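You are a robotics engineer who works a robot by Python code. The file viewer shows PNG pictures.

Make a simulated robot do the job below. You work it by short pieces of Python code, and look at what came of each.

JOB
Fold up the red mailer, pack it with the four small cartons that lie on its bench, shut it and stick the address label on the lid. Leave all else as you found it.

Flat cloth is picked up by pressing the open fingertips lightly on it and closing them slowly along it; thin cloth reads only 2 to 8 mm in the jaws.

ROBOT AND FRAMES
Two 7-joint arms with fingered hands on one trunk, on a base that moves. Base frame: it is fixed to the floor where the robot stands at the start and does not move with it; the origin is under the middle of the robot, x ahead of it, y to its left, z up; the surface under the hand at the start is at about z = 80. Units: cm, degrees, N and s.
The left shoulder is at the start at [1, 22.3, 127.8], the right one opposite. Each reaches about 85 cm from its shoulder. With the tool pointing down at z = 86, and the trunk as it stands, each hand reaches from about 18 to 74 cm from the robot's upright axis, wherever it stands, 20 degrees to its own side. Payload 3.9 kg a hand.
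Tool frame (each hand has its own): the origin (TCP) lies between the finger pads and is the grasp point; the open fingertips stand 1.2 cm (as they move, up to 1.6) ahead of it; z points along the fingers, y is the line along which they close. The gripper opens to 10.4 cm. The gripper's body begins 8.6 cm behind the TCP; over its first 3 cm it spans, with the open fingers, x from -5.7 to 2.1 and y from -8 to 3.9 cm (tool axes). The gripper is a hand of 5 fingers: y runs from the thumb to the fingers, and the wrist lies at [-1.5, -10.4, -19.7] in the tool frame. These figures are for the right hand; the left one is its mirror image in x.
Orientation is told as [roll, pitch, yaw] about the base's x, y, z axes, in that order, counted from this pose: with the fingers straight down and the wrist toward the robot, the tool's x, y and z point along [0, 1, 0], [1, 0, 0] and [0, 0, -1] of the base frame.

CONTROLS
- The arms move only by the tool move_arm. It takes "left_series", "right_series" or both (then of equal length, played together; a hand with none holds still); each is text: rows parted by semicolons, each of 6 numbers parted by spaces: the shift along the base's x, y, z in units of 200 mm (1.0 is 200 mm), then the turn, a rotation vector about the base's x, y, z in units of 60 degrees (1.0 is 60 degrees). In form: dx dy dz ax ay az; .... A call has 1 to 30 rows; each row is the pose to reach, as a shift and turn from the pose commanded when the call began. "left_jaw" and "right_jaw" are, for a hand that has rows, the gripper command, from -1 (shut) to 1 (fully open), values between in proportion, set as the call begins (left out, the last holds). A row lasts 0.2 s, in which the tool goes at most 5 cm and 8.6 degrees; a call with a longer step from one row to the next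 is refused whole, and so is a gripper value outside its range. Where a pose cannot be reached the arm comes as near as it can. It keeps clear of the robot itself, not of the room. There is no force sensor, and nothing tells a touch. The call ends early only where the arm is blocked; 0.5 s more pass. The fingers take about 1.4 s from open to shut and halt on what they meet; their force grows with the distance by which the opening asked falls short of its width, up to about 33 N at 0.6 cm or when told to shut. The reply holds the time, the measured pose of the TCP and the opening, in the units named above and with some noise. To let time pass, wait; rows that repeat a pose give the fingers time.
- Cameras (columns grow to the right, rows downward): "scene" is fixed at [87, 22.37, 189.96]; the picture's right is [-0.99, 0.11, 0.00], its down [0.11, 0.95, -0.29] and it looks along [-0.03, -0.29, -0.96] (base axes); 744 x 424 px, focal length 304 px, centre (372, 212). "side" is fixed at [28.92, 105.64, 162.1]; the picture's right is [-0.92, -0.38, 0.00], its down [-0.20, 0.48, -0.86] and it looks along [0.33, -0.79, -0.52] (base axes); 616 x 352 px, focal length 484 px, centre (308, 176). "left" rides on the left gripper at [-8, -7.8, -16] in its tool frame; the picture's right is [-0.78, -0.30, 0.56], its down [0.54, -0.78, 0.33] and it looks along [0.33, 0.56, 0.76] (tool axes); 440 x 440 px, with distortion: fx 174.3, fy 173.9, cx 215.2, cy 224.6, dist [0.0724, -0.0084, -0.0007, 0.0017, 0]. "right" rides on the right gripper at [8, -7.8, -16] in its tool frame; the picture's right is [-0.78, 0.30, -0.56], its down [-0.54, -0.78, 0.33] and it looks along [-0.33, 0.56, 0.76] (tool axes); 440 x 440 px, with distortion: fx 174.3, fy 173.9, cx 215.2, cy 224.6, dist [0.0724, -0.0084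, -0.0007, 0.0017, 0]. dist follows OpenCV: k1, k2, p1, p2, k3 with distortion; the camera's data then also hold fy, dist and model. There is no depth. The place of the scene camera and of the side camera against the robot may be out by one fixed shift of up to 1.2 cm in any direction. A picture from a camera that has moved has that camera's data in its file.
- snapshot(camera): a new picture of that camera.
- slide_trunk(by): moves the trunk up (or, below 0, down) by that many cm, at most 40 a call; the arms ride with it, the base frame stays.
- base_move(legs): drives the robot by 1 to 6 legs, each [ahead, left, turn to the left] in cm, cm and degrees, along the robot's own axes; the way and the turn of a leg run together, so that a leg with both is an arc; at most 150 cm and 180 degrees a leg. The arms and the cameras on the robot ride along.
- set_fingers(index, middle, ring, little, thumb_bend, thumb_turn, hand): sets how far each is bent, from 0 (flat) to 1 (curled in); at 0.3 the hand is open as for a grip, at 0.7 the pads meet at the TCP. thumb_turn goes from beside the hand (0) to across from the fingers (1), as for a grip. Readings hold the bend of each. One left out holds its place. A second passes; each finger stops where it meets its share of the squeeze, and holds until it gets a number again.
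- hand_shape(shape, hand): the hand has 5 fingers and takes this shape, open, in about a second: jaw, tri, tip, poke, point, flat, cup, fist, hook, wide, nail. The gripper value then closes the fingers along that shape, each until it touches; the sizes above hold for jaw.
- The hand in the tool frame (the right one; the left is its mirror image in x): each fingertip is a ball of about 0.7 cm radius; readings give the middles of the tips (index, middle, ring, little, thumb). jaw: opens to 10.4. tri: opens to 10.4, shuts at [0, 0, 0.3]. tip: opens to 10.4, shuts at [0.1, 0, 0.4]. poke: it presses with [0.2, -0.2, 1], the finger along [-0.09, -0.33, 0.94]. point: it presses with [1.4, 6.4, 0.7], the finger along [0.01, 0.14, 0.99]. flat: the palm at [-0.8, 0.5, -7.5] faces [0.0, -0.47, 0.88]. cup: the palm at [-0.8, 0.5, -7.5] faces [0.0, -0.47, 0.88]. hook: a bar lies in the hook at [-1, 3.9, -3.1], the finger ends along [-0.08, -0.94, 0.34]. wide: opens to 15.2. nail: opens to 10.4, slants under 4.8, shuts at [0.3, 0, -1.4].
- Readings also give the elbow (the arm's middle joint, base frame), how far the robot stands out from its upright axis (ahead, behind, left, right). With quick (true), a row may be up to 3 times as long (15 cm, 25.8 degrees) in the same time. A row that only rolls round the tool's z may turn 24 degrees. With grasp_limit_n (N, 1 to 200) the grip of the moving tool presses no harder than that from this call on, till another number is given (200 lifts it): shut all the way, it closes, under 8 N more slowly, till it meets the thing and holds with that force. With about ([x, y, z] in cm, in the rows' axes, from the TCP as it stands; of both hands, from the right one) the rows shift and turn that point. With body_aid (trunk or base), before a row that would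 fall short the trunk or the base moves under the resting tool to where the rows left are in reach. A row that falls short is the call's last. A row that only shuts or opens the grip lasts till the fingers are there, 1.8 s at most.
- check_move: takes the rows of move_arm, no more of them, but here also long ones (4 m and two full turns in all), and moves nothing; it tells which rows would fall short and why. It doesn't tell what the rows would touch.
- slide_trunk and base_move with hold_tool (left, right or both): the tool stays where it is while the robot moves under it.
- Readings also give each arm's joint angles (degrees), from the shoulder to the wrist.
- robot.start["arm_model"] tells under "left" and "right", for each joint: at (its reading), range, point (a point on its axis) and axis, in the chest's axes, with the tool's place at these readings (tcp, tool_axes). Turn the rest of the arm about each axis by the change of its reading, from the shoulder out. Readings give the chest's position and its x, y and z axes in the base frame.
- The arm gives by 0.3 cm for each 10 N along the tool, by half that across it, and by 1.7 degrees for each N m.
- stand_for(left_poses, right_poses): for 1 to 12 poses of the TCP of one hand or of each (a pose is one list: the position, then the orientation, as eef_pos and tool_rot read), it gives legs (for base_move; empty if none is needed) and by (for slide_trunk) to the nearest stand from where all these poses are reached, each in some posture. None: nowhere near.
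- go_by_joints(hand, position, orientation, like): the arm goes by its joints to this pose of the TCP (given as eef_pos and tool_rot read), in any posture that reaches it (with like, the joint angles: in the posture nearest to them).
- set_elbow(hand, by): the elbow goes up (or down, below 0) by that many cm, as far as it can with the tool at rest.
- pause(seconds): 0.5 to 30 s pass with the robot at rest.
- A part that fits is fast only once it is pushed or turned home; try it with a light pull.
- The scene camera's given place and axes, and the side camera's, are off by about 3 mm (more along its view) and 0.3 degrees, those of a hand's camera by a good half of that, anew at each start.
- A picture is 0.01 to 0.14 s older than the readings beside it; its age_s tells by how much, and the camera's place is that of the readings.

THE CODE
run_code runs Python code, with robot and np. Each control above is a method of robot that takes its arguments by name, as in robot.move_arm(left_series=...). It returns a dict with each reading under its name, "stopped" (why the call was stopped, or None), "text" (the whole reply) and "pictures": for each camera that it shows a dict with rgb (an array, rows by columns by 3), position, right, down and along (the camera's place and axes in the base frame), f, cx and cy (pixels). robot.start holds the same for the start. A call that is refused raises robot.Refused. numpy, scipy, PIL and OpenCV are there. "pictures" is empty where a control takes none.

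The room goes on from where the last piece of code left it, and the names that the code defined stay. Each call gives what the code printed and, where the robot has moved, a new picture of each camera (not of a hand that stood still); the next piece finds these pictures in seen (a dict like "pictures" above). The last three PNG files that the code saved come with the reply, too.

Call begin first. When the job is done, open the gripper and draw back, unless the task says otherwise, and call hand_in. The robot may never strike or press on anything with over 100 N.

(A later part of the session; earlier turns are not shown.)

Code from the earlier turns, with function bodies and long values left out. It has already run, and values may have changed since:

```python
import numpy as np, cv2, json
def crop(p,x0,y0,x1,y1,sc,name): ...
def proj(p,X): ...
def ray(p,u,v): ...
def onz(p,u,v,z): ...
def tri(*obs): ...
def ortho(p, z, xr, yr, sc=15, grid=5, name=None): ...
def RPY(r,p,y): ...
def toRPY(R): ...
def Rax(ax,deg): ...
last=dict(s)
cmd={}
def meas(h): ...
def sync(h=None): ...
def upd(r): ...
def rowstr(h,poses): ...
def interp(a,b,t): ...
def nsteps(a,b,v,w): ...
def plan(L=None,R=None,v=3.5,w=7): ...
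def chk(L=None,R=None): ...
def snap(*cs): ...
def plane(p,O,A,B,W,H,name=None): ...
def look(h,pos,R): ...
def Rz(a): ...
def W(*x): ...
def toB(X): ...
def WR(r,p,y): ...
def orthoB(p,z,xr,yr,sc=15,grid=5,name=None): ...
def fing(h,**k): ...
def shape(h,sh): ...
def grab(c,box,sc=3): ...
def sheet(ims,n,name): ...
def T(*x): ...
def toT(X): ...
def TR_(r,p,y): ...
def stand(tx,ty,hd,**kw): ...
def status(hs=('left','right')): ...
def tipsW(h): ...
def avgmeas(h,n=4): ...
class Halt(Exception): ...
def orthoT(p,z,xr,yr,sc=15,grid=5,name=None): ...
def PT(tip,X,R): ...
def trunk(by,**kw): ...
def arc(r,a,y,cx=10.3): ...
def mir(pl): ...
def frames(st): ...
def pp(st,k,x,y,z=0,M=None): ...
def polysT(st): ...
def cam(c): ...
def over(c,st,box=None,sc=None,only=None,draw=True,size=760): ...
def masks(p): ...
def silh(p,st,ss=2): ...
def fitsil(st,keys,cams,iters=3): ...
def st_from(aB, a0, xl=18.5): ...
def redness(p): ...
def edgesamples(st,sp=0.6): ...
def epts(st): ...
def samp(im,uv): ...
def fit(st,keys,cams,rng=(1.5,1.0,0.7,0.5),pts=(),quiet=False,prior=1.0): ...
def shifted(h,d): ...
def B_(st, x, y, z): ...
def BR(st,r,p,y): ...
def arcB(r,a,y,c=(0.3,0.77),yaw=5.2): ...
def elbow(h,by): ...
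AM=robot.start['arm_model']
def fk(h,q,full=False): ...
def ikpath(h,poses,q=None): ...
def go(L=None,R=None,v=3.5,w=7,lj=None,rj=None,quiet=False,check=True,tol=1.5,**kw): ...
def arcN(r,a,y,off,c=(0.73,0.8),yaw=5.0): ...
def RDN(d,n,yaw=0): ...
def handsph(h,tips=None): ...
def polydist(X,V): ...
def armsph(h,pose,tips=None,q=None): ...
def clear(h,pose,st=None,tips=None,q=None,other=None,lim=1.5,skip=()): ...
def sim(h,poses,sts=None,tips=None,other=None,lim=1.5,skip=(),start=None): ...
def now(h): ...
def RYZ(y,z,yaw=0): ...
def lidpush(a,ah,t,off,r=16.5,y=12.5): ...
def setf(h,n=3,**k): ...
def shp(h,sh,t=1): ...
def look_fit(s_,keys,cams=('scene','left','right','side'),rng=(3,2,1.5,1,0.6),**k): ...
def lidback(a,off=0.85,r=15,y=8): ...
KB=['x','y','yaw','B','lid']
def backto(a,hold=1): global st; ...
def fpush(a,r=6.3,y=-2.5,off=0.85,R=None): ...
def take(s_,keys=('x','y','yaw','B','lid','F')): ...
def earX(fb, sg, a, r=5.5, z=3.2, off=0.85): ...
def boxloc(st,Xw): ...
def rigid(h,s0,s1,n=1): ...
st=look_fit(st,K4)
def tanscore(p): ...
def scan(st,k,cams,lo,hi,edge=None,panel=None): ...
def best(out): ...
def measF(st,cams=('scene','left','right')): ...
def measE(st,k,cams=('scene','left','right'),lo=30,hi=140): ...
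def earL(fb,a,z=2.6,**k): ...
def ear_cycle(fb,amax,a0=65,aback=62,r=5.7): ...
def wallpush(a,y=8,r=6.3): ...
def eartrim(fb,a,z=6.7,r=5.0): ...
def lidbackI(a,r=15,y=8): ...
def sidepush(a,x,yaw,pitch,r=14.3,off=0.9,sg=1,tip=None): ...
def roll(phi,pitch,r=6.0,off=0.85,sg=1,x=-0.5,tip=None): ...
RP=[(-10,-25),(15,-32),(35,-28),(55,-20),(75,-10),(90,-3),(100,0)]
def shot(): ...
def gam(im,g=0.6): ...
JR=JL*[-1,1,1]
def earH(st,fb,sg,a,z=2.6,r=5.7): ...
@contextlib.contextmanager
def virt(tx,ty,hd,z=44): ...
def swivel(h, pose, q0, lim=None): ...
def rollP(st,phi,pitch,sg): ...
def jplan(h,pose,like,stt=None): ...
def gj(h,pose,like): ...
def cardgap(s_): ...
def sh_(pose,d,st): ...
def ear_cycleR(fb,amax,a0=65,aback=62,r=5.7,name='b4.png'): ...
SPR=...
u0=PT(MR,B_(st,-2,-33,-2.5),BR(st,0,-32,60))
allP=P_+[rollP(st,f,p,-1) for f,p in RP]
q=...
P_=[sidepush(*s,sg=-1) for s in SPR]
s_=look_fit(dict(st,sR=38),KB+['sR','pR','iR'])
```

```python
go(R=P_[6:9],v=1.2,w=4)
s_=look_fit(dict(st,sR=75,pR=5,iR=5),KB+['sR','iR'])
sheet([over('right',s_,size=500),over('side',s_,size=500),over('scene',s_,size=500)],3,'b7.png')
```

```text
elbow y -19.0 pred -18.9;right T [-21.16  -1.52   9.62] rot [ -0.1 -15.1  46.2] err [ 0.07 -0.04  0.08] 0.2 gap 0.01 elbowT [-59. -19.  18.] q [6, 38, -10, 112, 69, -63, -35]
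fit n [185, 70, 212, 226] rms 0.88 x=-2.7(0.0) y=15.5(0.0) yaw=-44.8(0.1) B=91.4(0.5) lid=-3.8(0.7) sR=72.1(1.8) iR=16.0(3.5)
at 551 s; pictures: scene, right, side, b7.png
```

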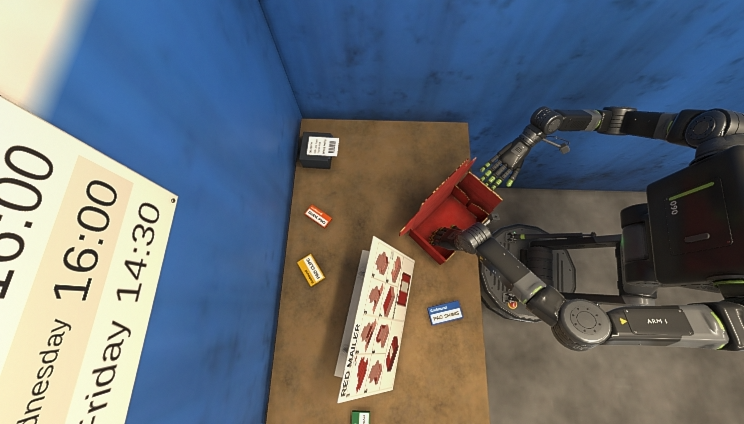

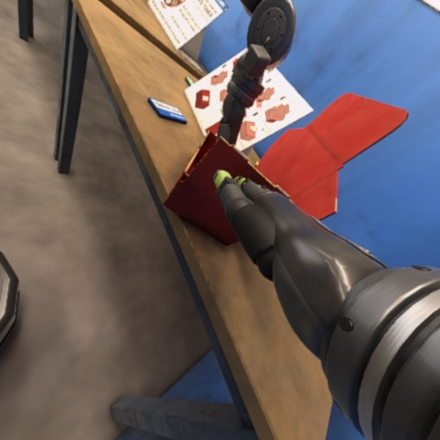

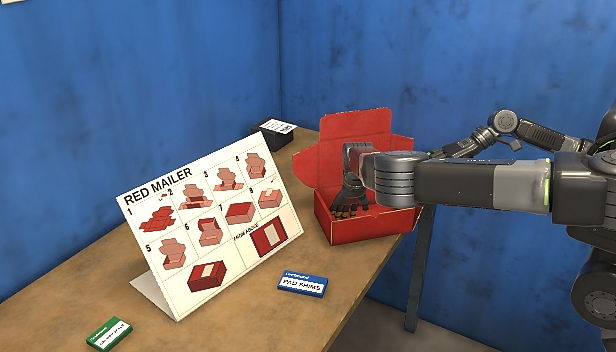

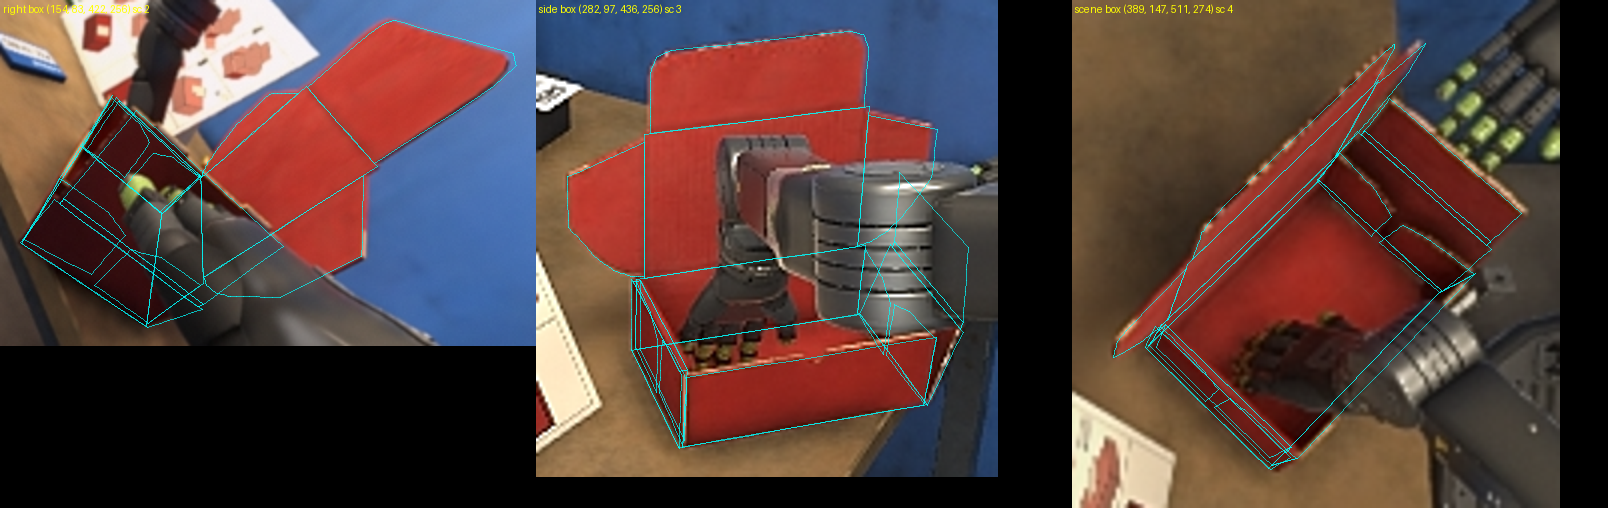

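```python
go(R=P_[9:],v=1.0,w=4)
s_=look_fit(dict(st,sR=88,pR=10,iR=15),KB+['sR','iR']); 
print(boxloc(st,tipsW('right')[1]))
sheet([over('right',s_,size=500),over('left',s_,size=500),over('scene',s_,size=500)],3,'b8.png')
print([boxloc(st,rollP(st,f,p,-1)[0]).round(1) for f,p in RP],boxloc(st,cmd['right'][0]))
```

```text
right T [-18.2    1.56  10.75] rot [ -0.1 -10.1  46.2] err [ 0.19  0.07 -0.01] 0.2 gap 0.01 elbowT [-54. -18.  18.] q [17, 34, -18, 110, 61, -70, -26]
fit n [195, 79, 225, 241] rms 0.90 x=-2.7(0.0) y=15.5(0.0) yaw=-44.5(0.1) B=91.3(0.4) lid=-3.7(0.6) sR=91.5(1.2) iR=8.0(2.4)
[ -0.6  -10.88  14.31]
[array([ -1.5, -19.5,  12.6]), array([ -1.5, -16.4,  12.2]), array([ -1.5, -14.5,  11.9]), array([ -1.5, -13. ,  11.4]), array([ -1.5, -11.9,  10.6]), array([ -1.5, -11.4,   9.8]), array([ -1.5, -11.3,   9. ])] [ -1.62 -20.93  10.76]
at 553 s; pictures: scene, right, side, b8.png
```

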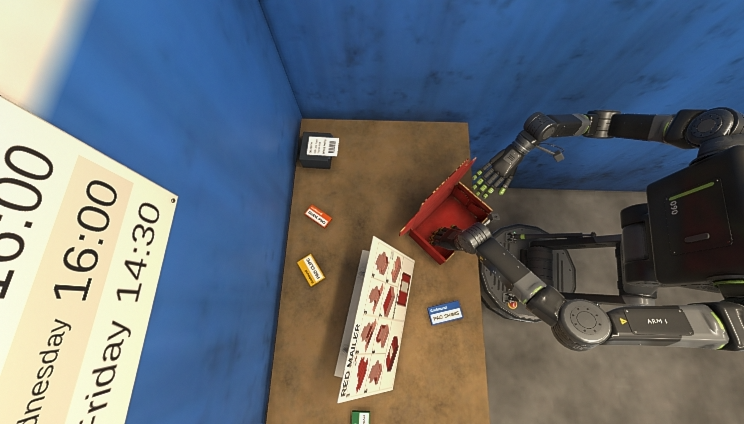

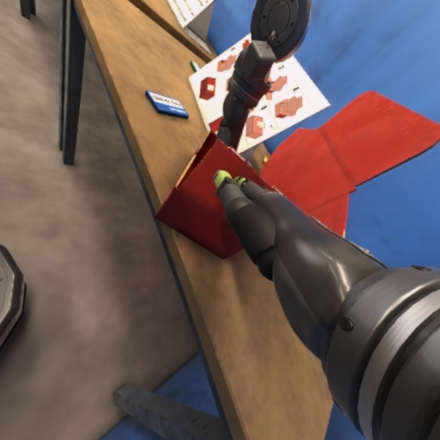

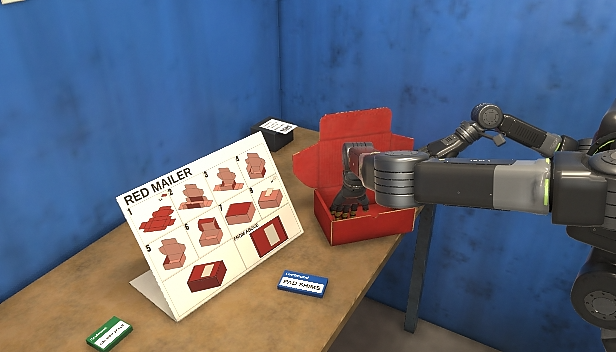

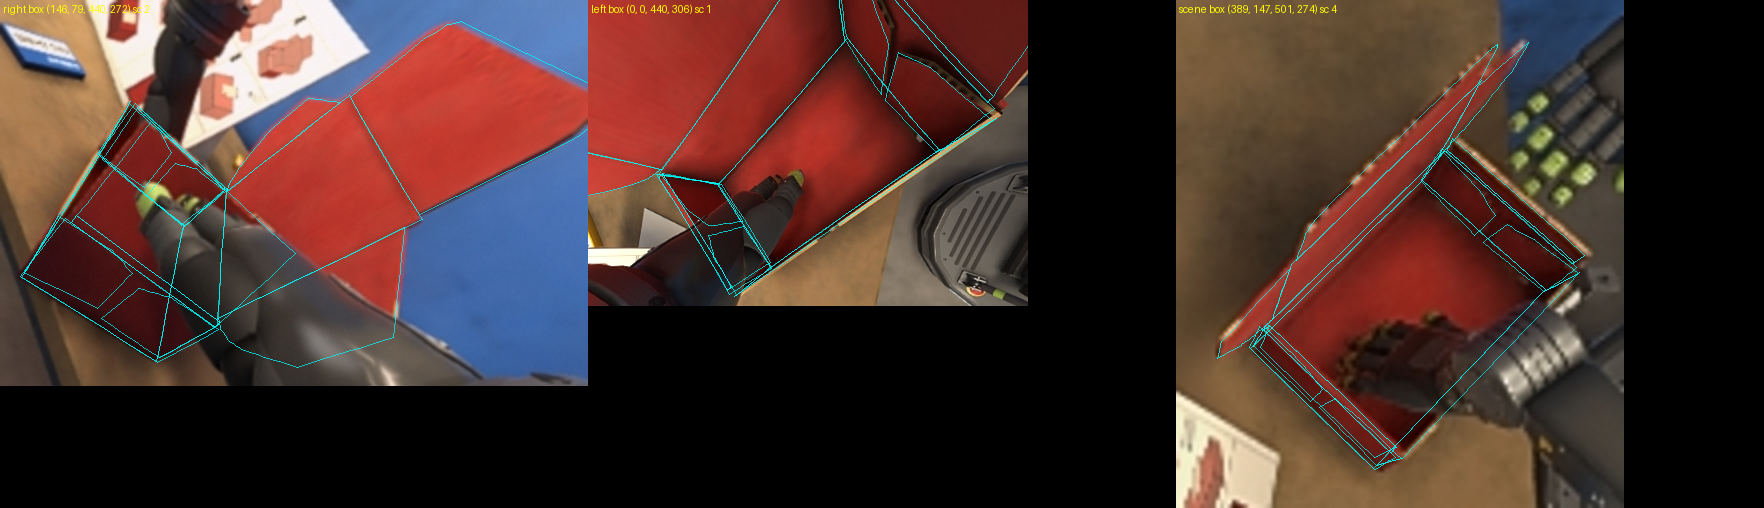

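```python
setf('right',thumb_turn=.97,thumb_bend=.3); setf('right',index=.3,middle=.3,ring=.3,little=.3); setf('right',thumb_bend=.6)
RPP=[rollP(st,f,p,-1) for f,p in RP]
sim('right',RPP,[dict(st,sR=90,pR=f/2,iR=f/2) for f,p in RP],other=now('left'))
go(R=RPP[:4],v=1.0,w=4)
s_=look_fit(dict(st,sR=90,pR=28,iR=28),KB+['sR','iR'])
sheet([over('right',s_,size=500),over('left',s_,size=500),over('scene',s_,size=500)],3,'b9.png')
```

```text
right [0.0, 0.01, 0.0, 0.0, 0.32, 0.97] [[1.15, 9.74, -2.51], [-0.95, 10.57, -1.96], [-3.32, 9.73, -2.41], [-5.49, 7.61, -3.63], [0.5, -6.03, 0.17]]
right [0.3, 0.29, 0.3, 0.33, 0.34, 0.97] [[0.63, 5.92, 0.27], [-1.1, 5.91, 0.38], [-2.67, 6.02, 0.08], [-4.61, 5.39, -1.66], [0.52, -5.98, 0.17]]
right [0.3, 0.29, 0.3, 0.33, 0.6, 0.98] [[0.63, 5.92, 0.27], [-1.2, 6.08, 0.43], [-2.67, 6.02, 0.08], [-4.58, 5.44, -1.66], [0.44, -2.23, 0.36]]
0 q [11, 33, -11, 110, 71, -58, -37] e0.00 el [-57. -17.  17.] iR:midT -0.1,ringT 0.0,mid2 0.1
1 q [10, 28, -11, 105, 75, -53, -45] e0.00 el [-57. -14.  16.] iR:midT -0.0,idxT 0.2,ringT 0.3
2 q [15, 27, -16, 104, 68, -55, -39] e0.00 el [-54. -14.  16.] iR:midT -0.0,idxT 0.2,ringT 0.3
3 q [21, 25, -21, 102, 60, -61, -30] e0.00 el [-51. -14.  17.] iR:midT 0.0,idxT 0.2,ringT 0.4
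4 q [29, 23, -26, 99, 53, -69, -24] e0.00 el [-47. -13.  18.] iR:midT 0.0,idxT 0.2,ringT 0.4
5 q [33, 21, -30, 95, 50, -75, -21] e0.00 el [-45. -12.  19.] sR:thT 1.1 | pR:thT 1.1 | iR:midT 0.1,idxT 0.2,ringT 0.4
6 q [34, 20, -32, 93, 48, -77, -20] e0.00 el [-44. -11.  19.] sR:thT 0.7,th2 1.2 | pR:thT 0.7,th2 1.2 | iR:midT 0.1,idxT 0.2,ringT 0.4
  elbow y -14.1 pred -14.3;right T [-12.66   7.17  11.29] rot [ -0.1 -20.   46. ] err [ 0.16 -0.01 -0.13] 0.3 gap 6.36 elbowT [-51. -13.  17.] q [21, 25, -21, 102, 60, -61, -30]
fit n [203, 88, 209, 236] rms 0.87 x=-2.6(0.0) y=15.4(0.0) yaw=-44.4(0.1) B=91.5(0.4) lid=-3.7(0.6) sR=89.5(0.2) iR=28.0(25.0)
at 565 s; pictures: scene, right, side, b9.png
```

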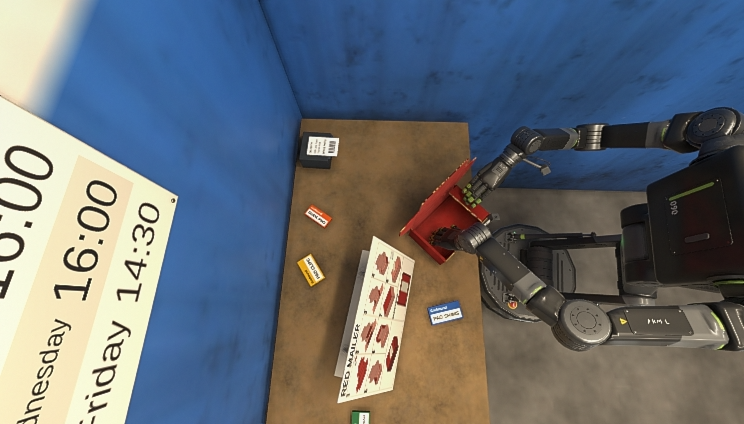

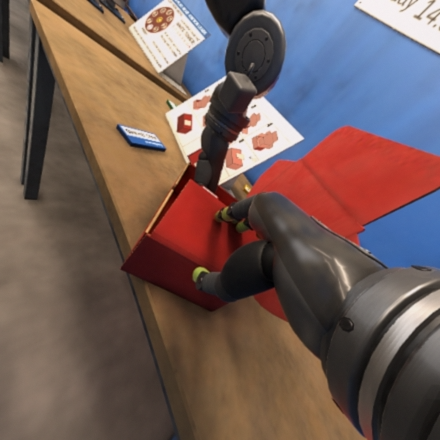

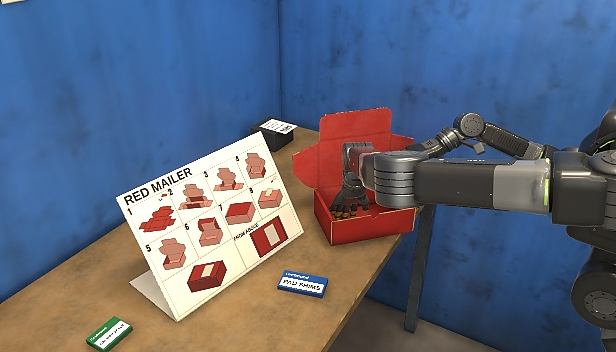

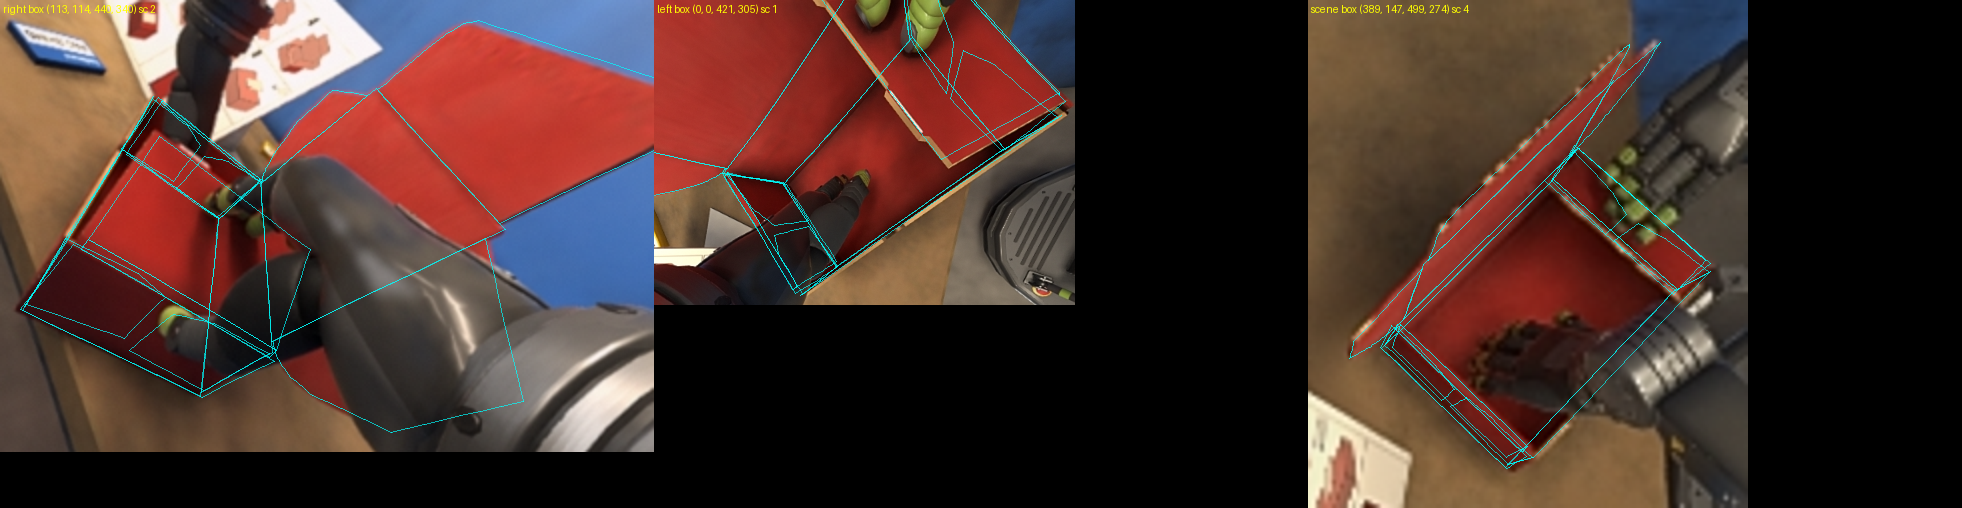

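```python
take(s_,('x','y','yaw'))
go(R=[rollP(st,f,p,-1) for f,p in RP[4:6]],v=0.8,w=4,quiet=True)
dn=[PT(JR,B_(st,-0.5,-5,z),BR(st,0,0,90)) for z in (8.6,7,5)]
sim('right',dn,None,other=now('left'))
go(R=dn,v=0.6,w=4)
print([boxloc(st,t).round(1) for t in tipsW('right')])
snap('left','right','scene','side')
s_=dict(st,sR=90,pR=62,iR=62)
sheet([over('right',s_,size=600,draw=False),over('left',s_,size=600,draw=False),over('scene',s_,size=500)],3,'b10.png')
```

```text
0 q [34, 20, -32, 93, 47, -77, -20] e0.00 el [-44. -11.  19.] 
1 q [33, 19, -32, 91, 47, -75, -21] e0.00 el [-45. -11.  19.] other:midT 3.7,idxT 3.9
2 q [32, 19, -32, 89, 46, -72, -22] e0.00 el [-45. -11.  18.] other:mid2 3.5,midT 3.6,idxT 3.6
right T [-11.25   8.63   5.52] rot [-0.3 -0.2 45.4] err [ 0.12 -0.01  0.04] 0.4 gap 6.42 elbowT [-45. -11.  18.] q [32, 19, -32, 90, 46, -72, -22]
[array([-2.1, -5.2,  5.2]), array([-0.7, -4.9,  5. ]), array([ 1.3, -4.9,  5.5]), array([ 3.2, -5.5,  7.4]), array([ -1.9, -13.1,   5.1])]
at 568 s; pictures: scene, right, side, b10.png
```

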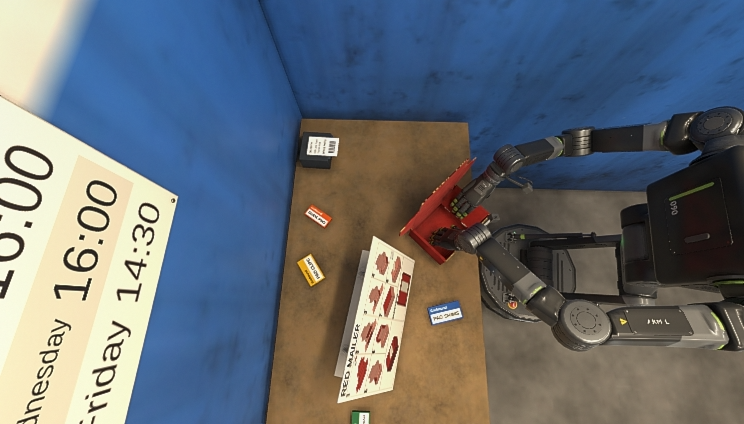

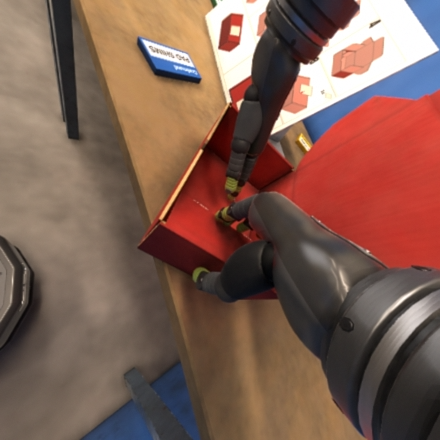

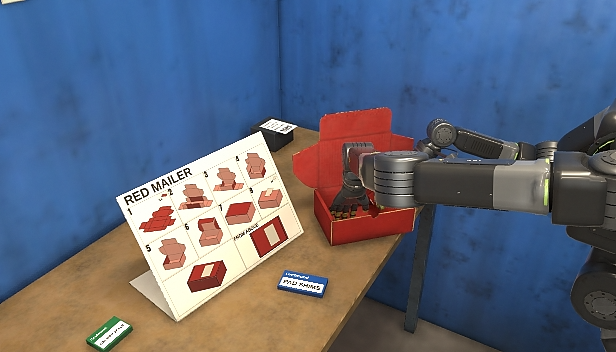

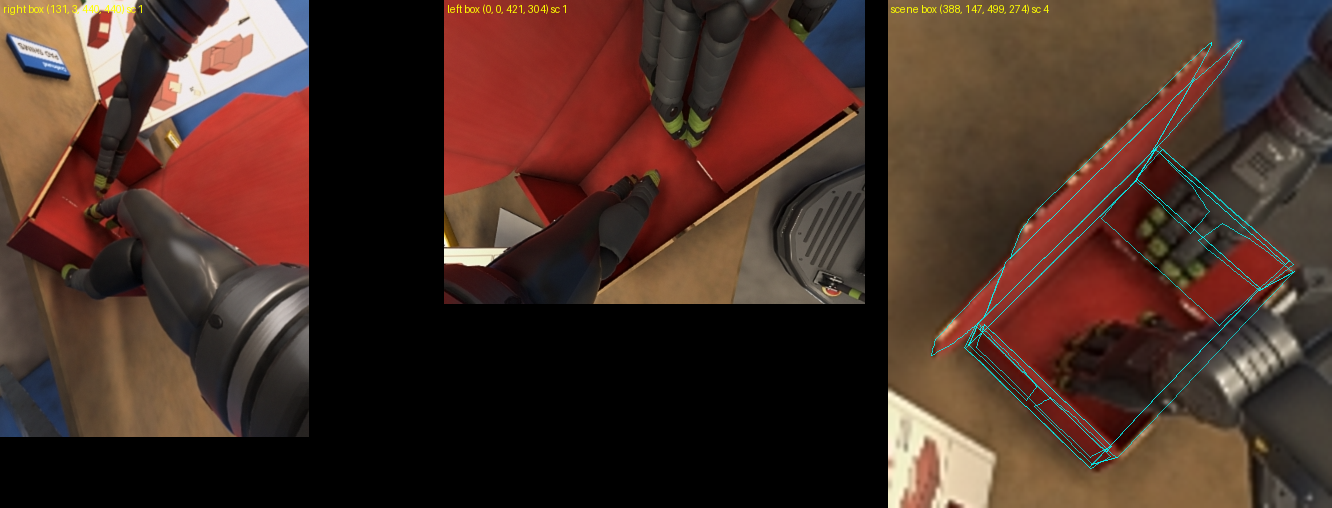

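```python
for b in (.4,.5,.6):
    setf('right',n=2,index=b,middle=b,ring=b)
    print([boxloc(st,t).round(1) for t in tipsW('right')])
go(R=(B_(st,-1.5,-10.6,2.6),BR(st,0,0,90)),v=0.6,w=4)
print([boxloc(st,t).round(1) for t in tipsW('right')])
snap('left','right','scene')
sheet([grab('left',(180,0,440,260),3),grab('right',(110,120,370,380),3)],2,'b11.png')
```

```text
right [0.38, 0.39, 0.4, 0.32, 0.49, 0.98] [[0.6, 4.87, 0.33], [-0.91, 4.7, 0.52], [-2.67, 4.78, -0.02], [-4.67, 5.45, -1.79], [0.44, -2.23, 0.36]]
[array([-2. , -6. ,  5.2]), array([-0.5, -6.2,  5. ]), array([ 1.3, -6.1,  5.6]), array([ 3.3, -5.5,  7.3]), array([ -1.8, -13.1,   5.2])]
right [0.5, 0.5, 0.5, 0.32, 0.52, 0.99] [[0.51, 3.42, 0.46], [-1.09, 3.35, 0.42], [-2.69, 3.39, 0.01], [-4.67, 5.45, -1.79], [0.44, -2.23, 0.36]]
[array([-2. , -7.4,  4.9]), array([-0.4, -7.5,  5. ]), array([ 1.2, -7.5,  5.4]), array([ 3.2, -5.4,  7.2]), array([ -2. , -13.1,   5. ])]
right [0.61, 0.61, 0.6, 0.32, 0.6, 0.99] [[0.55, 1.76, 0.4], [-1.15, 1.91, 0.41], [-2.61, 2.09, -0.03], [-4.67, 5.45, -1.79], [0.44, -2.23, 0.36]]
[array([-2. , -9.1,  5. ]), array([-0.3, -9. ,  5. ]), array([ 1.2, -8.8,  5.5]), array([ 3.2, -5.5,  7.2]), array([ -1.9, -13.1,   5. ])]
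right T [-11.14   8.79   2.59] rot [-0.1 -0.1 45.5] err [-0.04 -0.09 -0.01] 0.2 gap 2.73 elbowT [-46. -10.  18.] q [31, 18, -33, 85, 46, -68, -25]
[array([-2.1, -8.7,  2.2]), array([-0.3, -8.8,  2.2]), array([ 1.1, -8.6,  2.6]), array([ 3.2, -5.3,  4.4]), array([ -1.9, -12.9,   2.2])]
at 577 s; pictures: scene, right, side, b11.png
```

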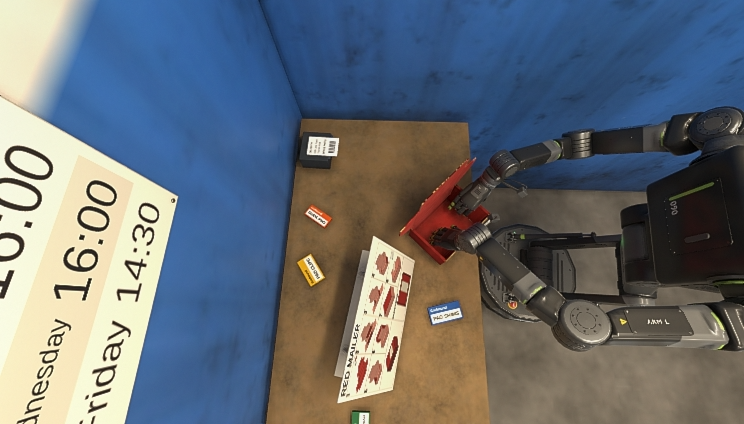

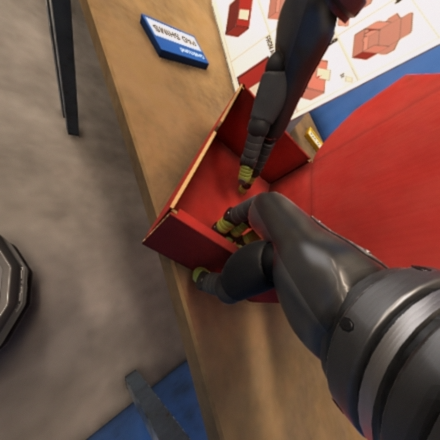

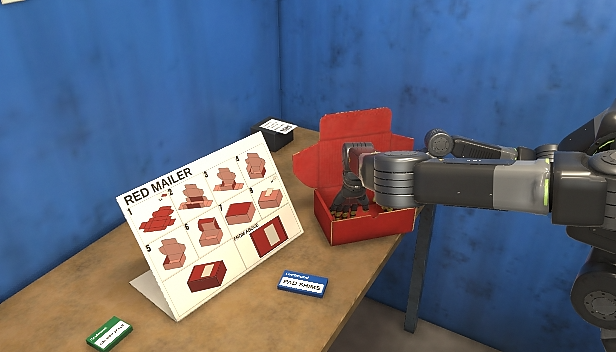

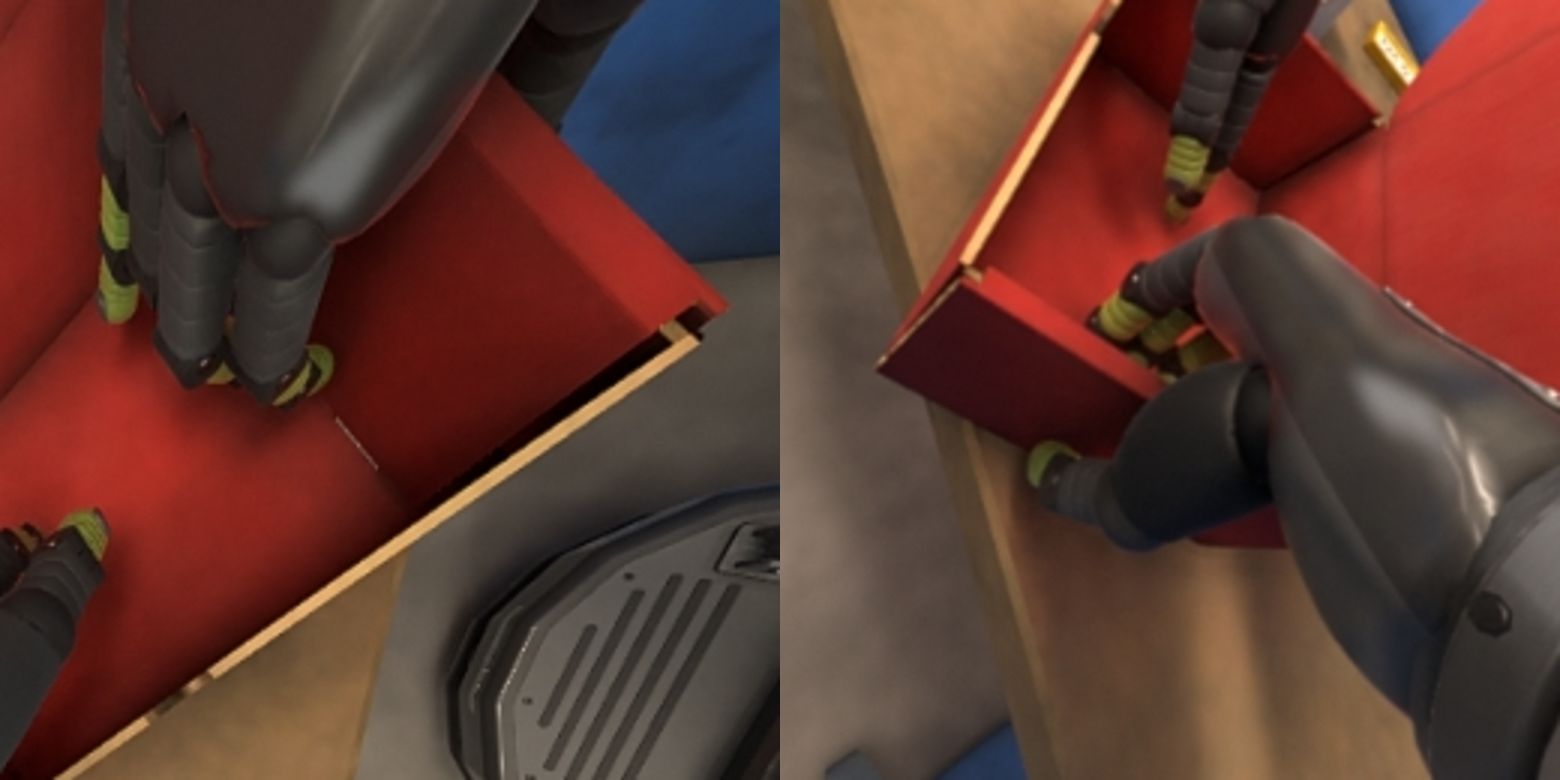

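```python
fing('right',index=.76,middle=.76,ring=.76,thumb_bend=.72); upd(robot.pause(seconds=0.7))
status(['right']); print(last['right_bend'],[boxloc(st,t).round(1) for t in tipsW('right')])
sheet([grab('left',(180,0,440,260),3),grab('right',(110,120,370,380),3)],2,'b12.png')
```

```text
right T [-11.06   9.02   2.83] rot [ 0.   0.1 46.3] err [0.04 0.15 0.23] 0.7 gap 2.12 elbowT [-45. -10.  18.] q [31, 18, -33, 85, 46, -68, -25]
[0.63, 0.69, 0.69, 0.33, 0.66, 0.99] [array([-2.2, -8.8,  2.4]), array([-0.5, -9.2,  2.8]), array([ 1.3, -9.4,  3. ]), array([ 2.8, -4.9,  4.5]), array([ -1.9, -12.7,   2.3])]
at 578 s; pictures: scene, right, side, b12.png
```

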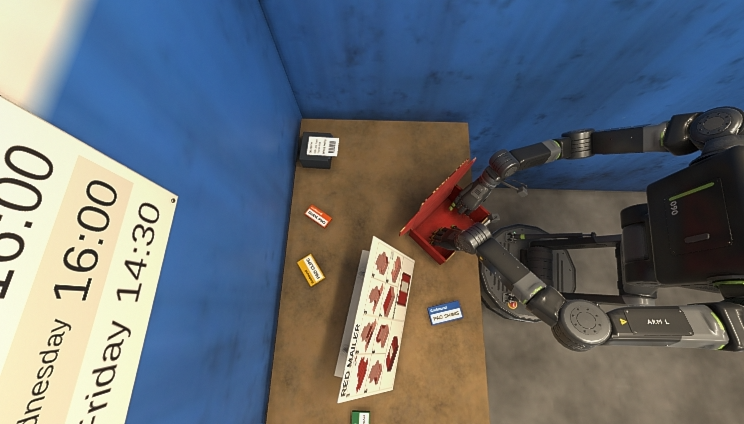

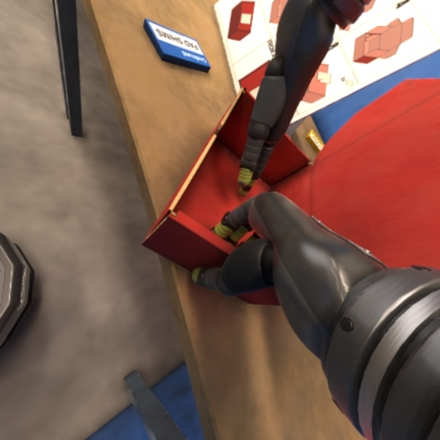

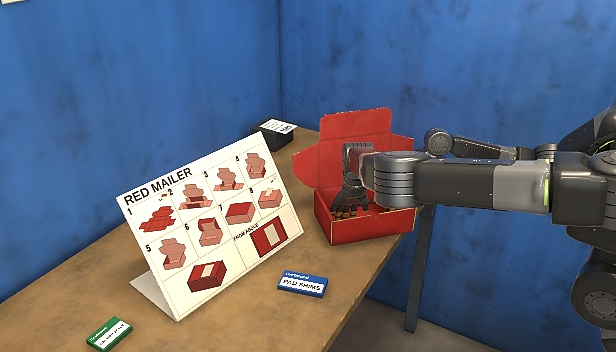

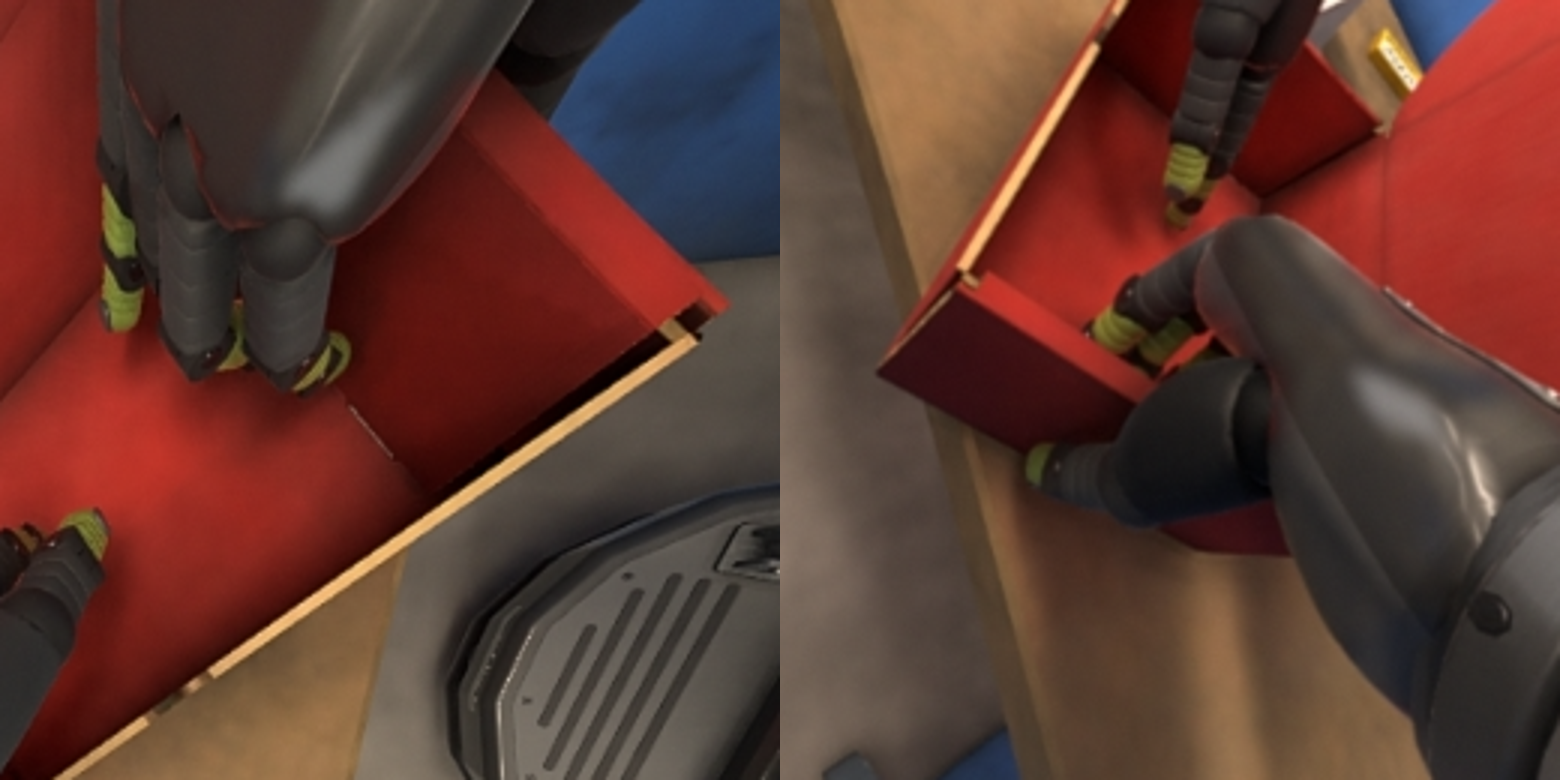

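```python
go(R=[cmd['right']],grasp_limit_n=200,quiet=True)
fing('right',index=.78,middle=.78,ring=.78,thumb_bend=.72); upd(robot.pause(seconds=0.7))
status(['right']); print(last['right_bend'],[boxloc(st,t).round(1) for t in tipsW('right')])
print(last['text'][-600:])
sheet([grab('left',(180,0,440,260),3),grab('right',(110,120,370,380),3)],2,'b13.png')
```

```text
right T [-11.06   8.49   2.69] rot [ 0.1  0.4 46. ] err [ 0.03 -0.39  0.09] 0.6 gap 0.7 elbowT [-45. -10.  18.] q [31, 18, -33, 85, 46, -69, -25]
[0.71, 0.73, 0.73, 0.33, 0.68, 0.99] [array([ -1.8, -10.4,   2.5]), array([ -0.2, -10.4,   3.2]), array([  1.4, -10.6,   3.2]), array([ 3. , -5.2,  4.4]), array([ -1.6, -12.6,   2.2])]
9]
right_tool_rot: [0.1, 0.4, 38.2]
right_finger_gap: 0.7
right_shape: fingers
right_bend: [0.71, 0.73, 0.73, 0.33, 0.68, 0.99]
right_fingertips: [[0.61, 0.47, 0.19], [-1.04, 0.4, -0.53], [-2.56, 0.27, -0.56], [-4.22, 5.58, -1.75], [0.44, -1.74, 0.5]]
right_joint angles: [31.0, 18.3, -33.4, 85.0, 46.1, -68.6, -25.0]
right_elbow: [12.21, -22.81, 97.9]
trunk travel left (down, up): [-35.4, 3.7]
robot x, y, heading: [3.06, 12.7, -15.8]
stands out: [63.2, 33.2, 36.2, 39.2]
chest position: [-0.06, 13.64, 124.11]
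chest axes: [[0.962, -0.2732, -0.0051], [0.2732, 0.962, 0.0006], [0.0047, -0.002, 1.0]]
at 580 s; pictures: scene, right, side, b13.png
```

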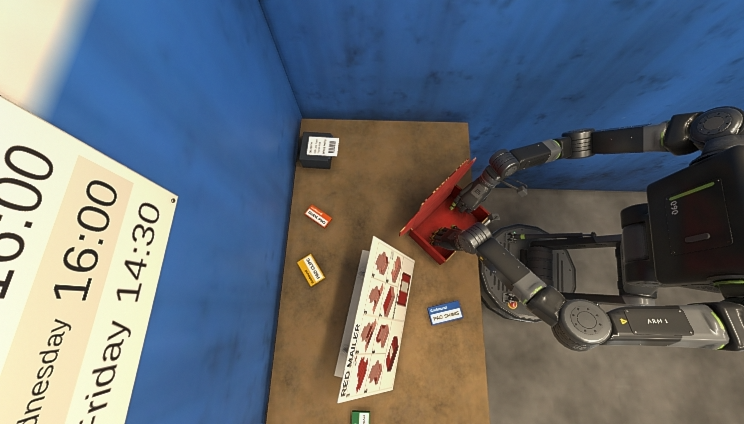

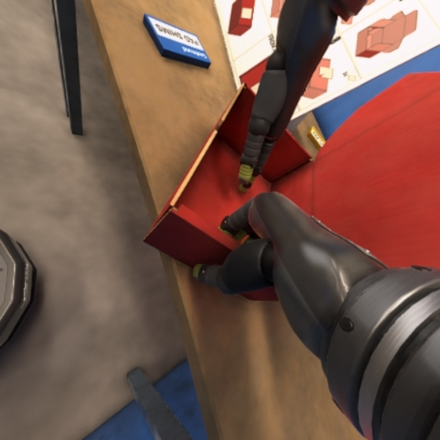

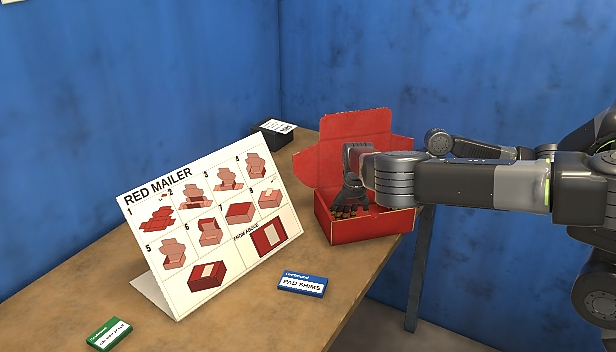

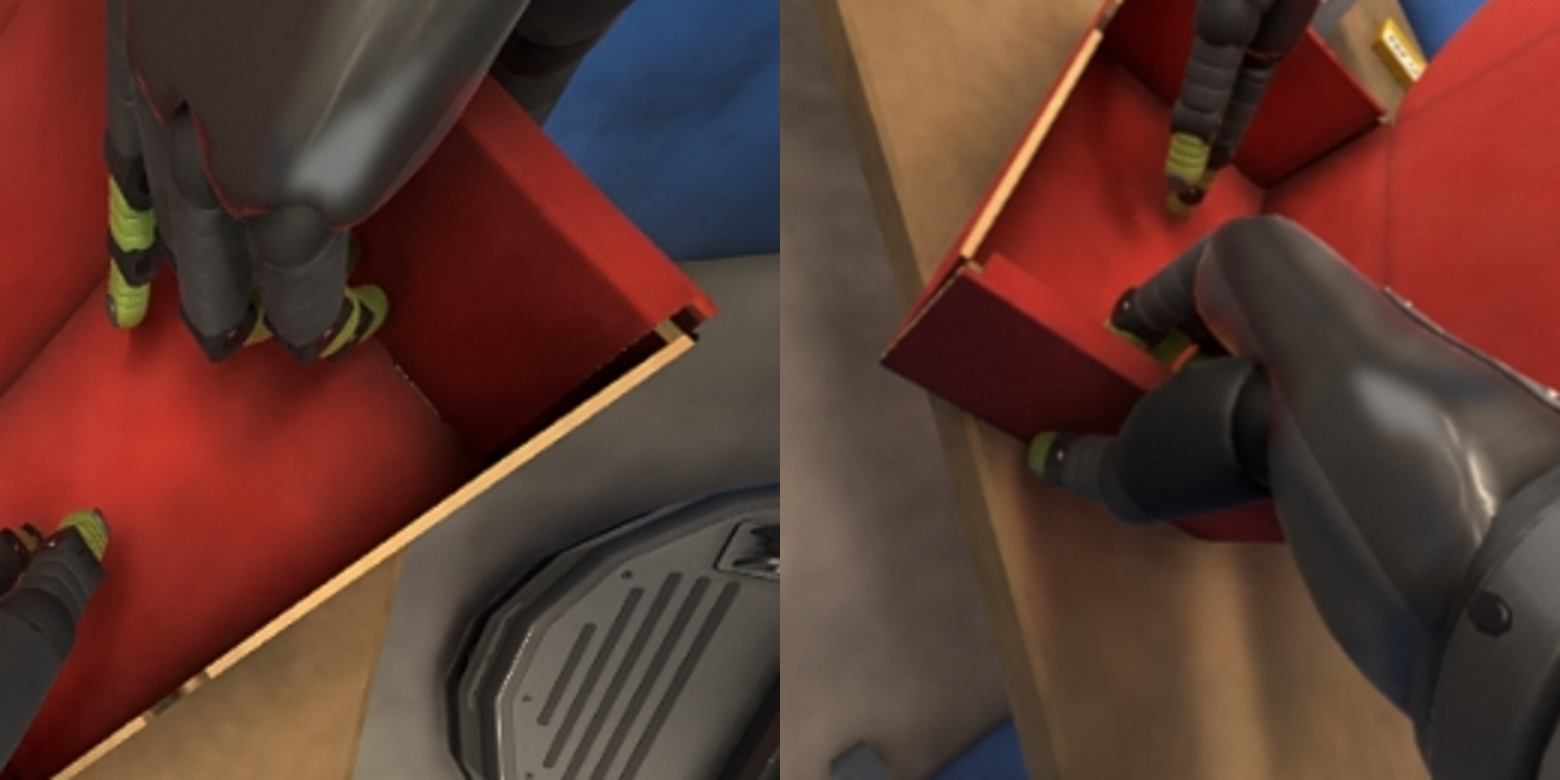

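```python
go(R=(B_(st,-1.5,-11.0,2.6),BR(st,0,0,90)),v=0.3,quiet=True)
fing('right',index=.8,middle=.8,ring=.8,thumb_bend=.74); upd(robot.pause(seconds=0.5))
status(['right']); print(last['right_bend'],[boxloc(st,t).round(1) for t in tipsW('right')])
i1=grab('left',(240,40,440,200),4)
setf('right',n=2,index=.6,middle=.6,ring=.6,thumb_bend=.5); upd(robot.pause(seconds=1))
i2=grab('left',(240,40,440,200),4)
sheet([gam(i1),gam(i2)],2,'b14.png')
```

```text
right T [-11.25   8.77   2.63] rot [ 0.2  0.3 46.4] err [0.12 0.18 0.03] 0.9 gap 0.47 elbowT [-45. -10.  18.] q [31, 18, -33, 85, 47, -68, -26]
[0.73, 0.75, 0.74, 0.32, 0.68, 0.99] [array([ -2.3, -10.7,   2.6]), array([ -0.5, -10.6,   3.3]), array([  1.1, -10.9,   3.4]), array([ 2.7, -5.1,  4.3]), array([ -2. , -12.6,   2.2])]
right [0.6, 0.6, 0.6, 0.31, 0.51, 0.98] [[0.57, 1.94, 0.46], [-1.07, 2.07, 0.43], [-2.83, 2.09, 0.04], [-4.28, 5.59, -1.75], [0.37, -3.49, 0.28]]
at 585 s; pictures: scene, right, side, b14.png
```

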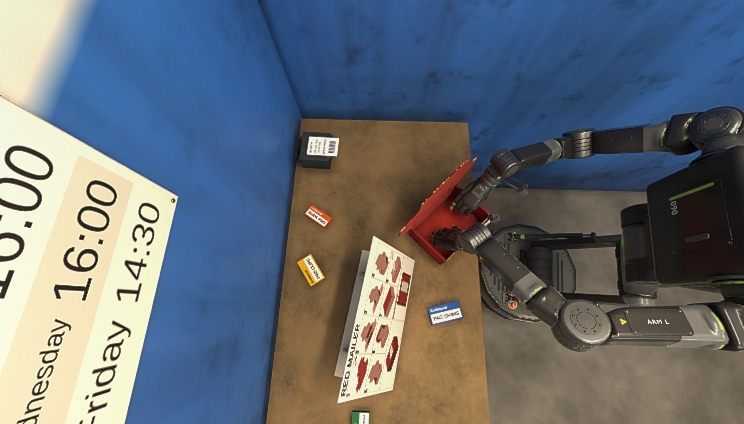

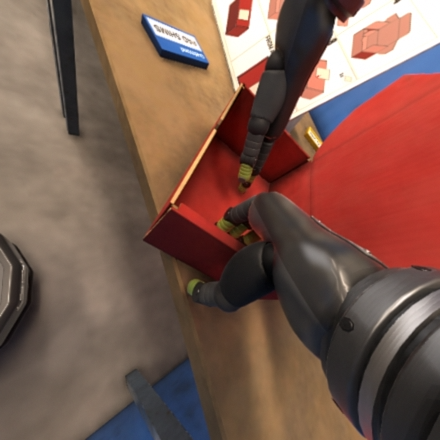

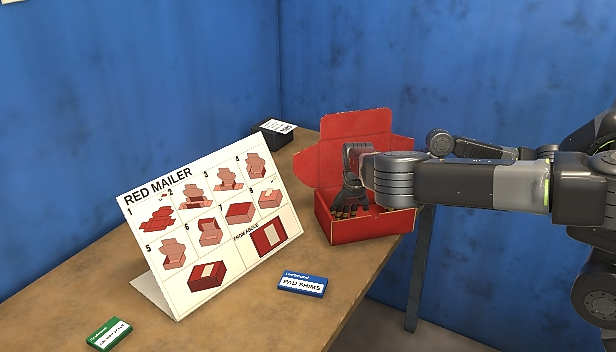

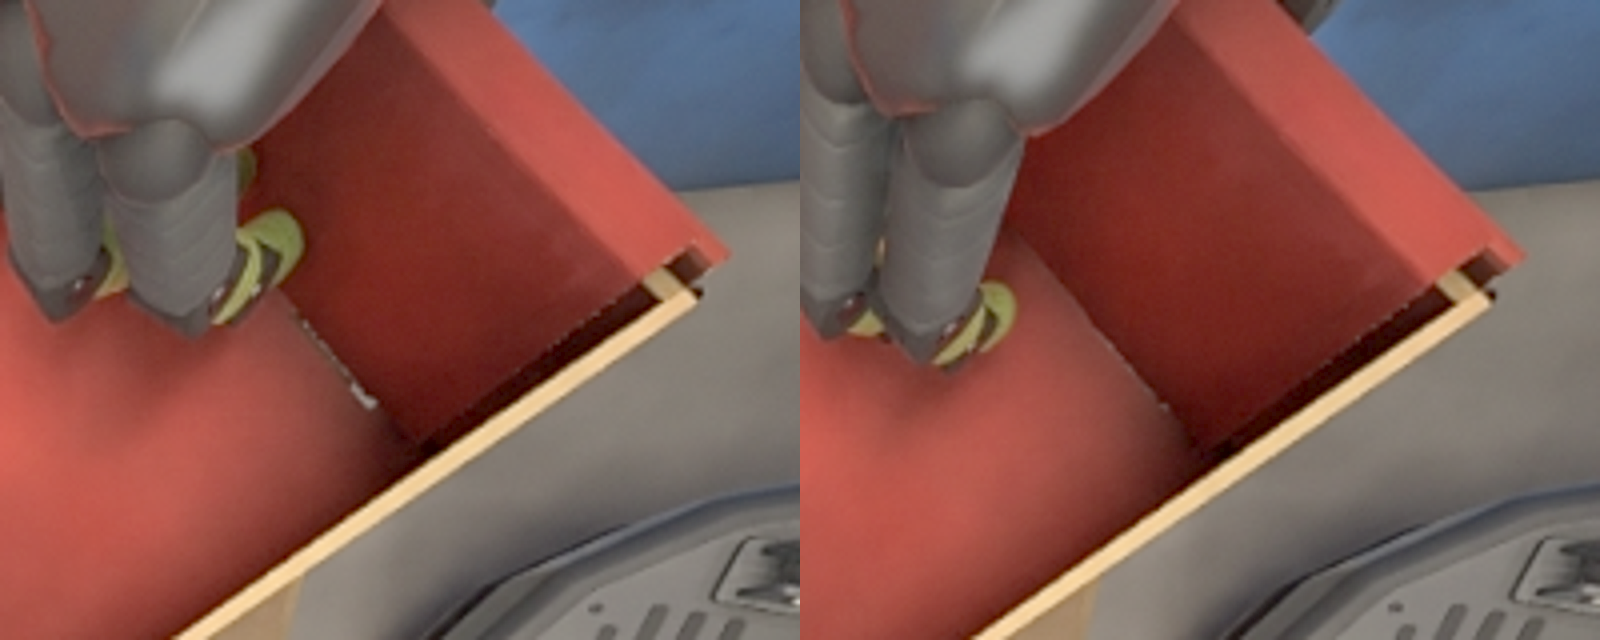

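```python
st.update(sR=90,pR=90,iR=90,eFR=90,eBR=90)
go(R=(B_(st,-1.5,-11.0,11),BR(st,0,0,90)),v=1.5,quiet=True)
go(R=(B_(st,-4,-17,13),BR(st,0,-5,80)),v=2.5)
s_=look_fit(st,KB); take(s_,KB); measF(st,('left','right'))
sheet([gam(grab('left',(220,10,440,200),4)),over('right',st,size=700)],2,'b15.png')
```

```text
right T [-17.42   5.93  12.98] rot [-0.2 -5.1 35.3] err [-0.06 -0.12 -0.02] 0.4 gap 4.02 elbowT [-51. -14.  17.] q [23, 27, -24, 115, 43, -79, -5]
fit n [200, 85, 158, 259] rms 0.96 x=-2.9(0.0) y=15.6(0.0) yaw=-43.8(0.1) B=88.6(0.5) lid=-0.5(0.7)
F [('left', 86.0, 50.2), ('right', 86.0, 55.1)]
at 588 s; pictures: scene, right, side, b15.png
```

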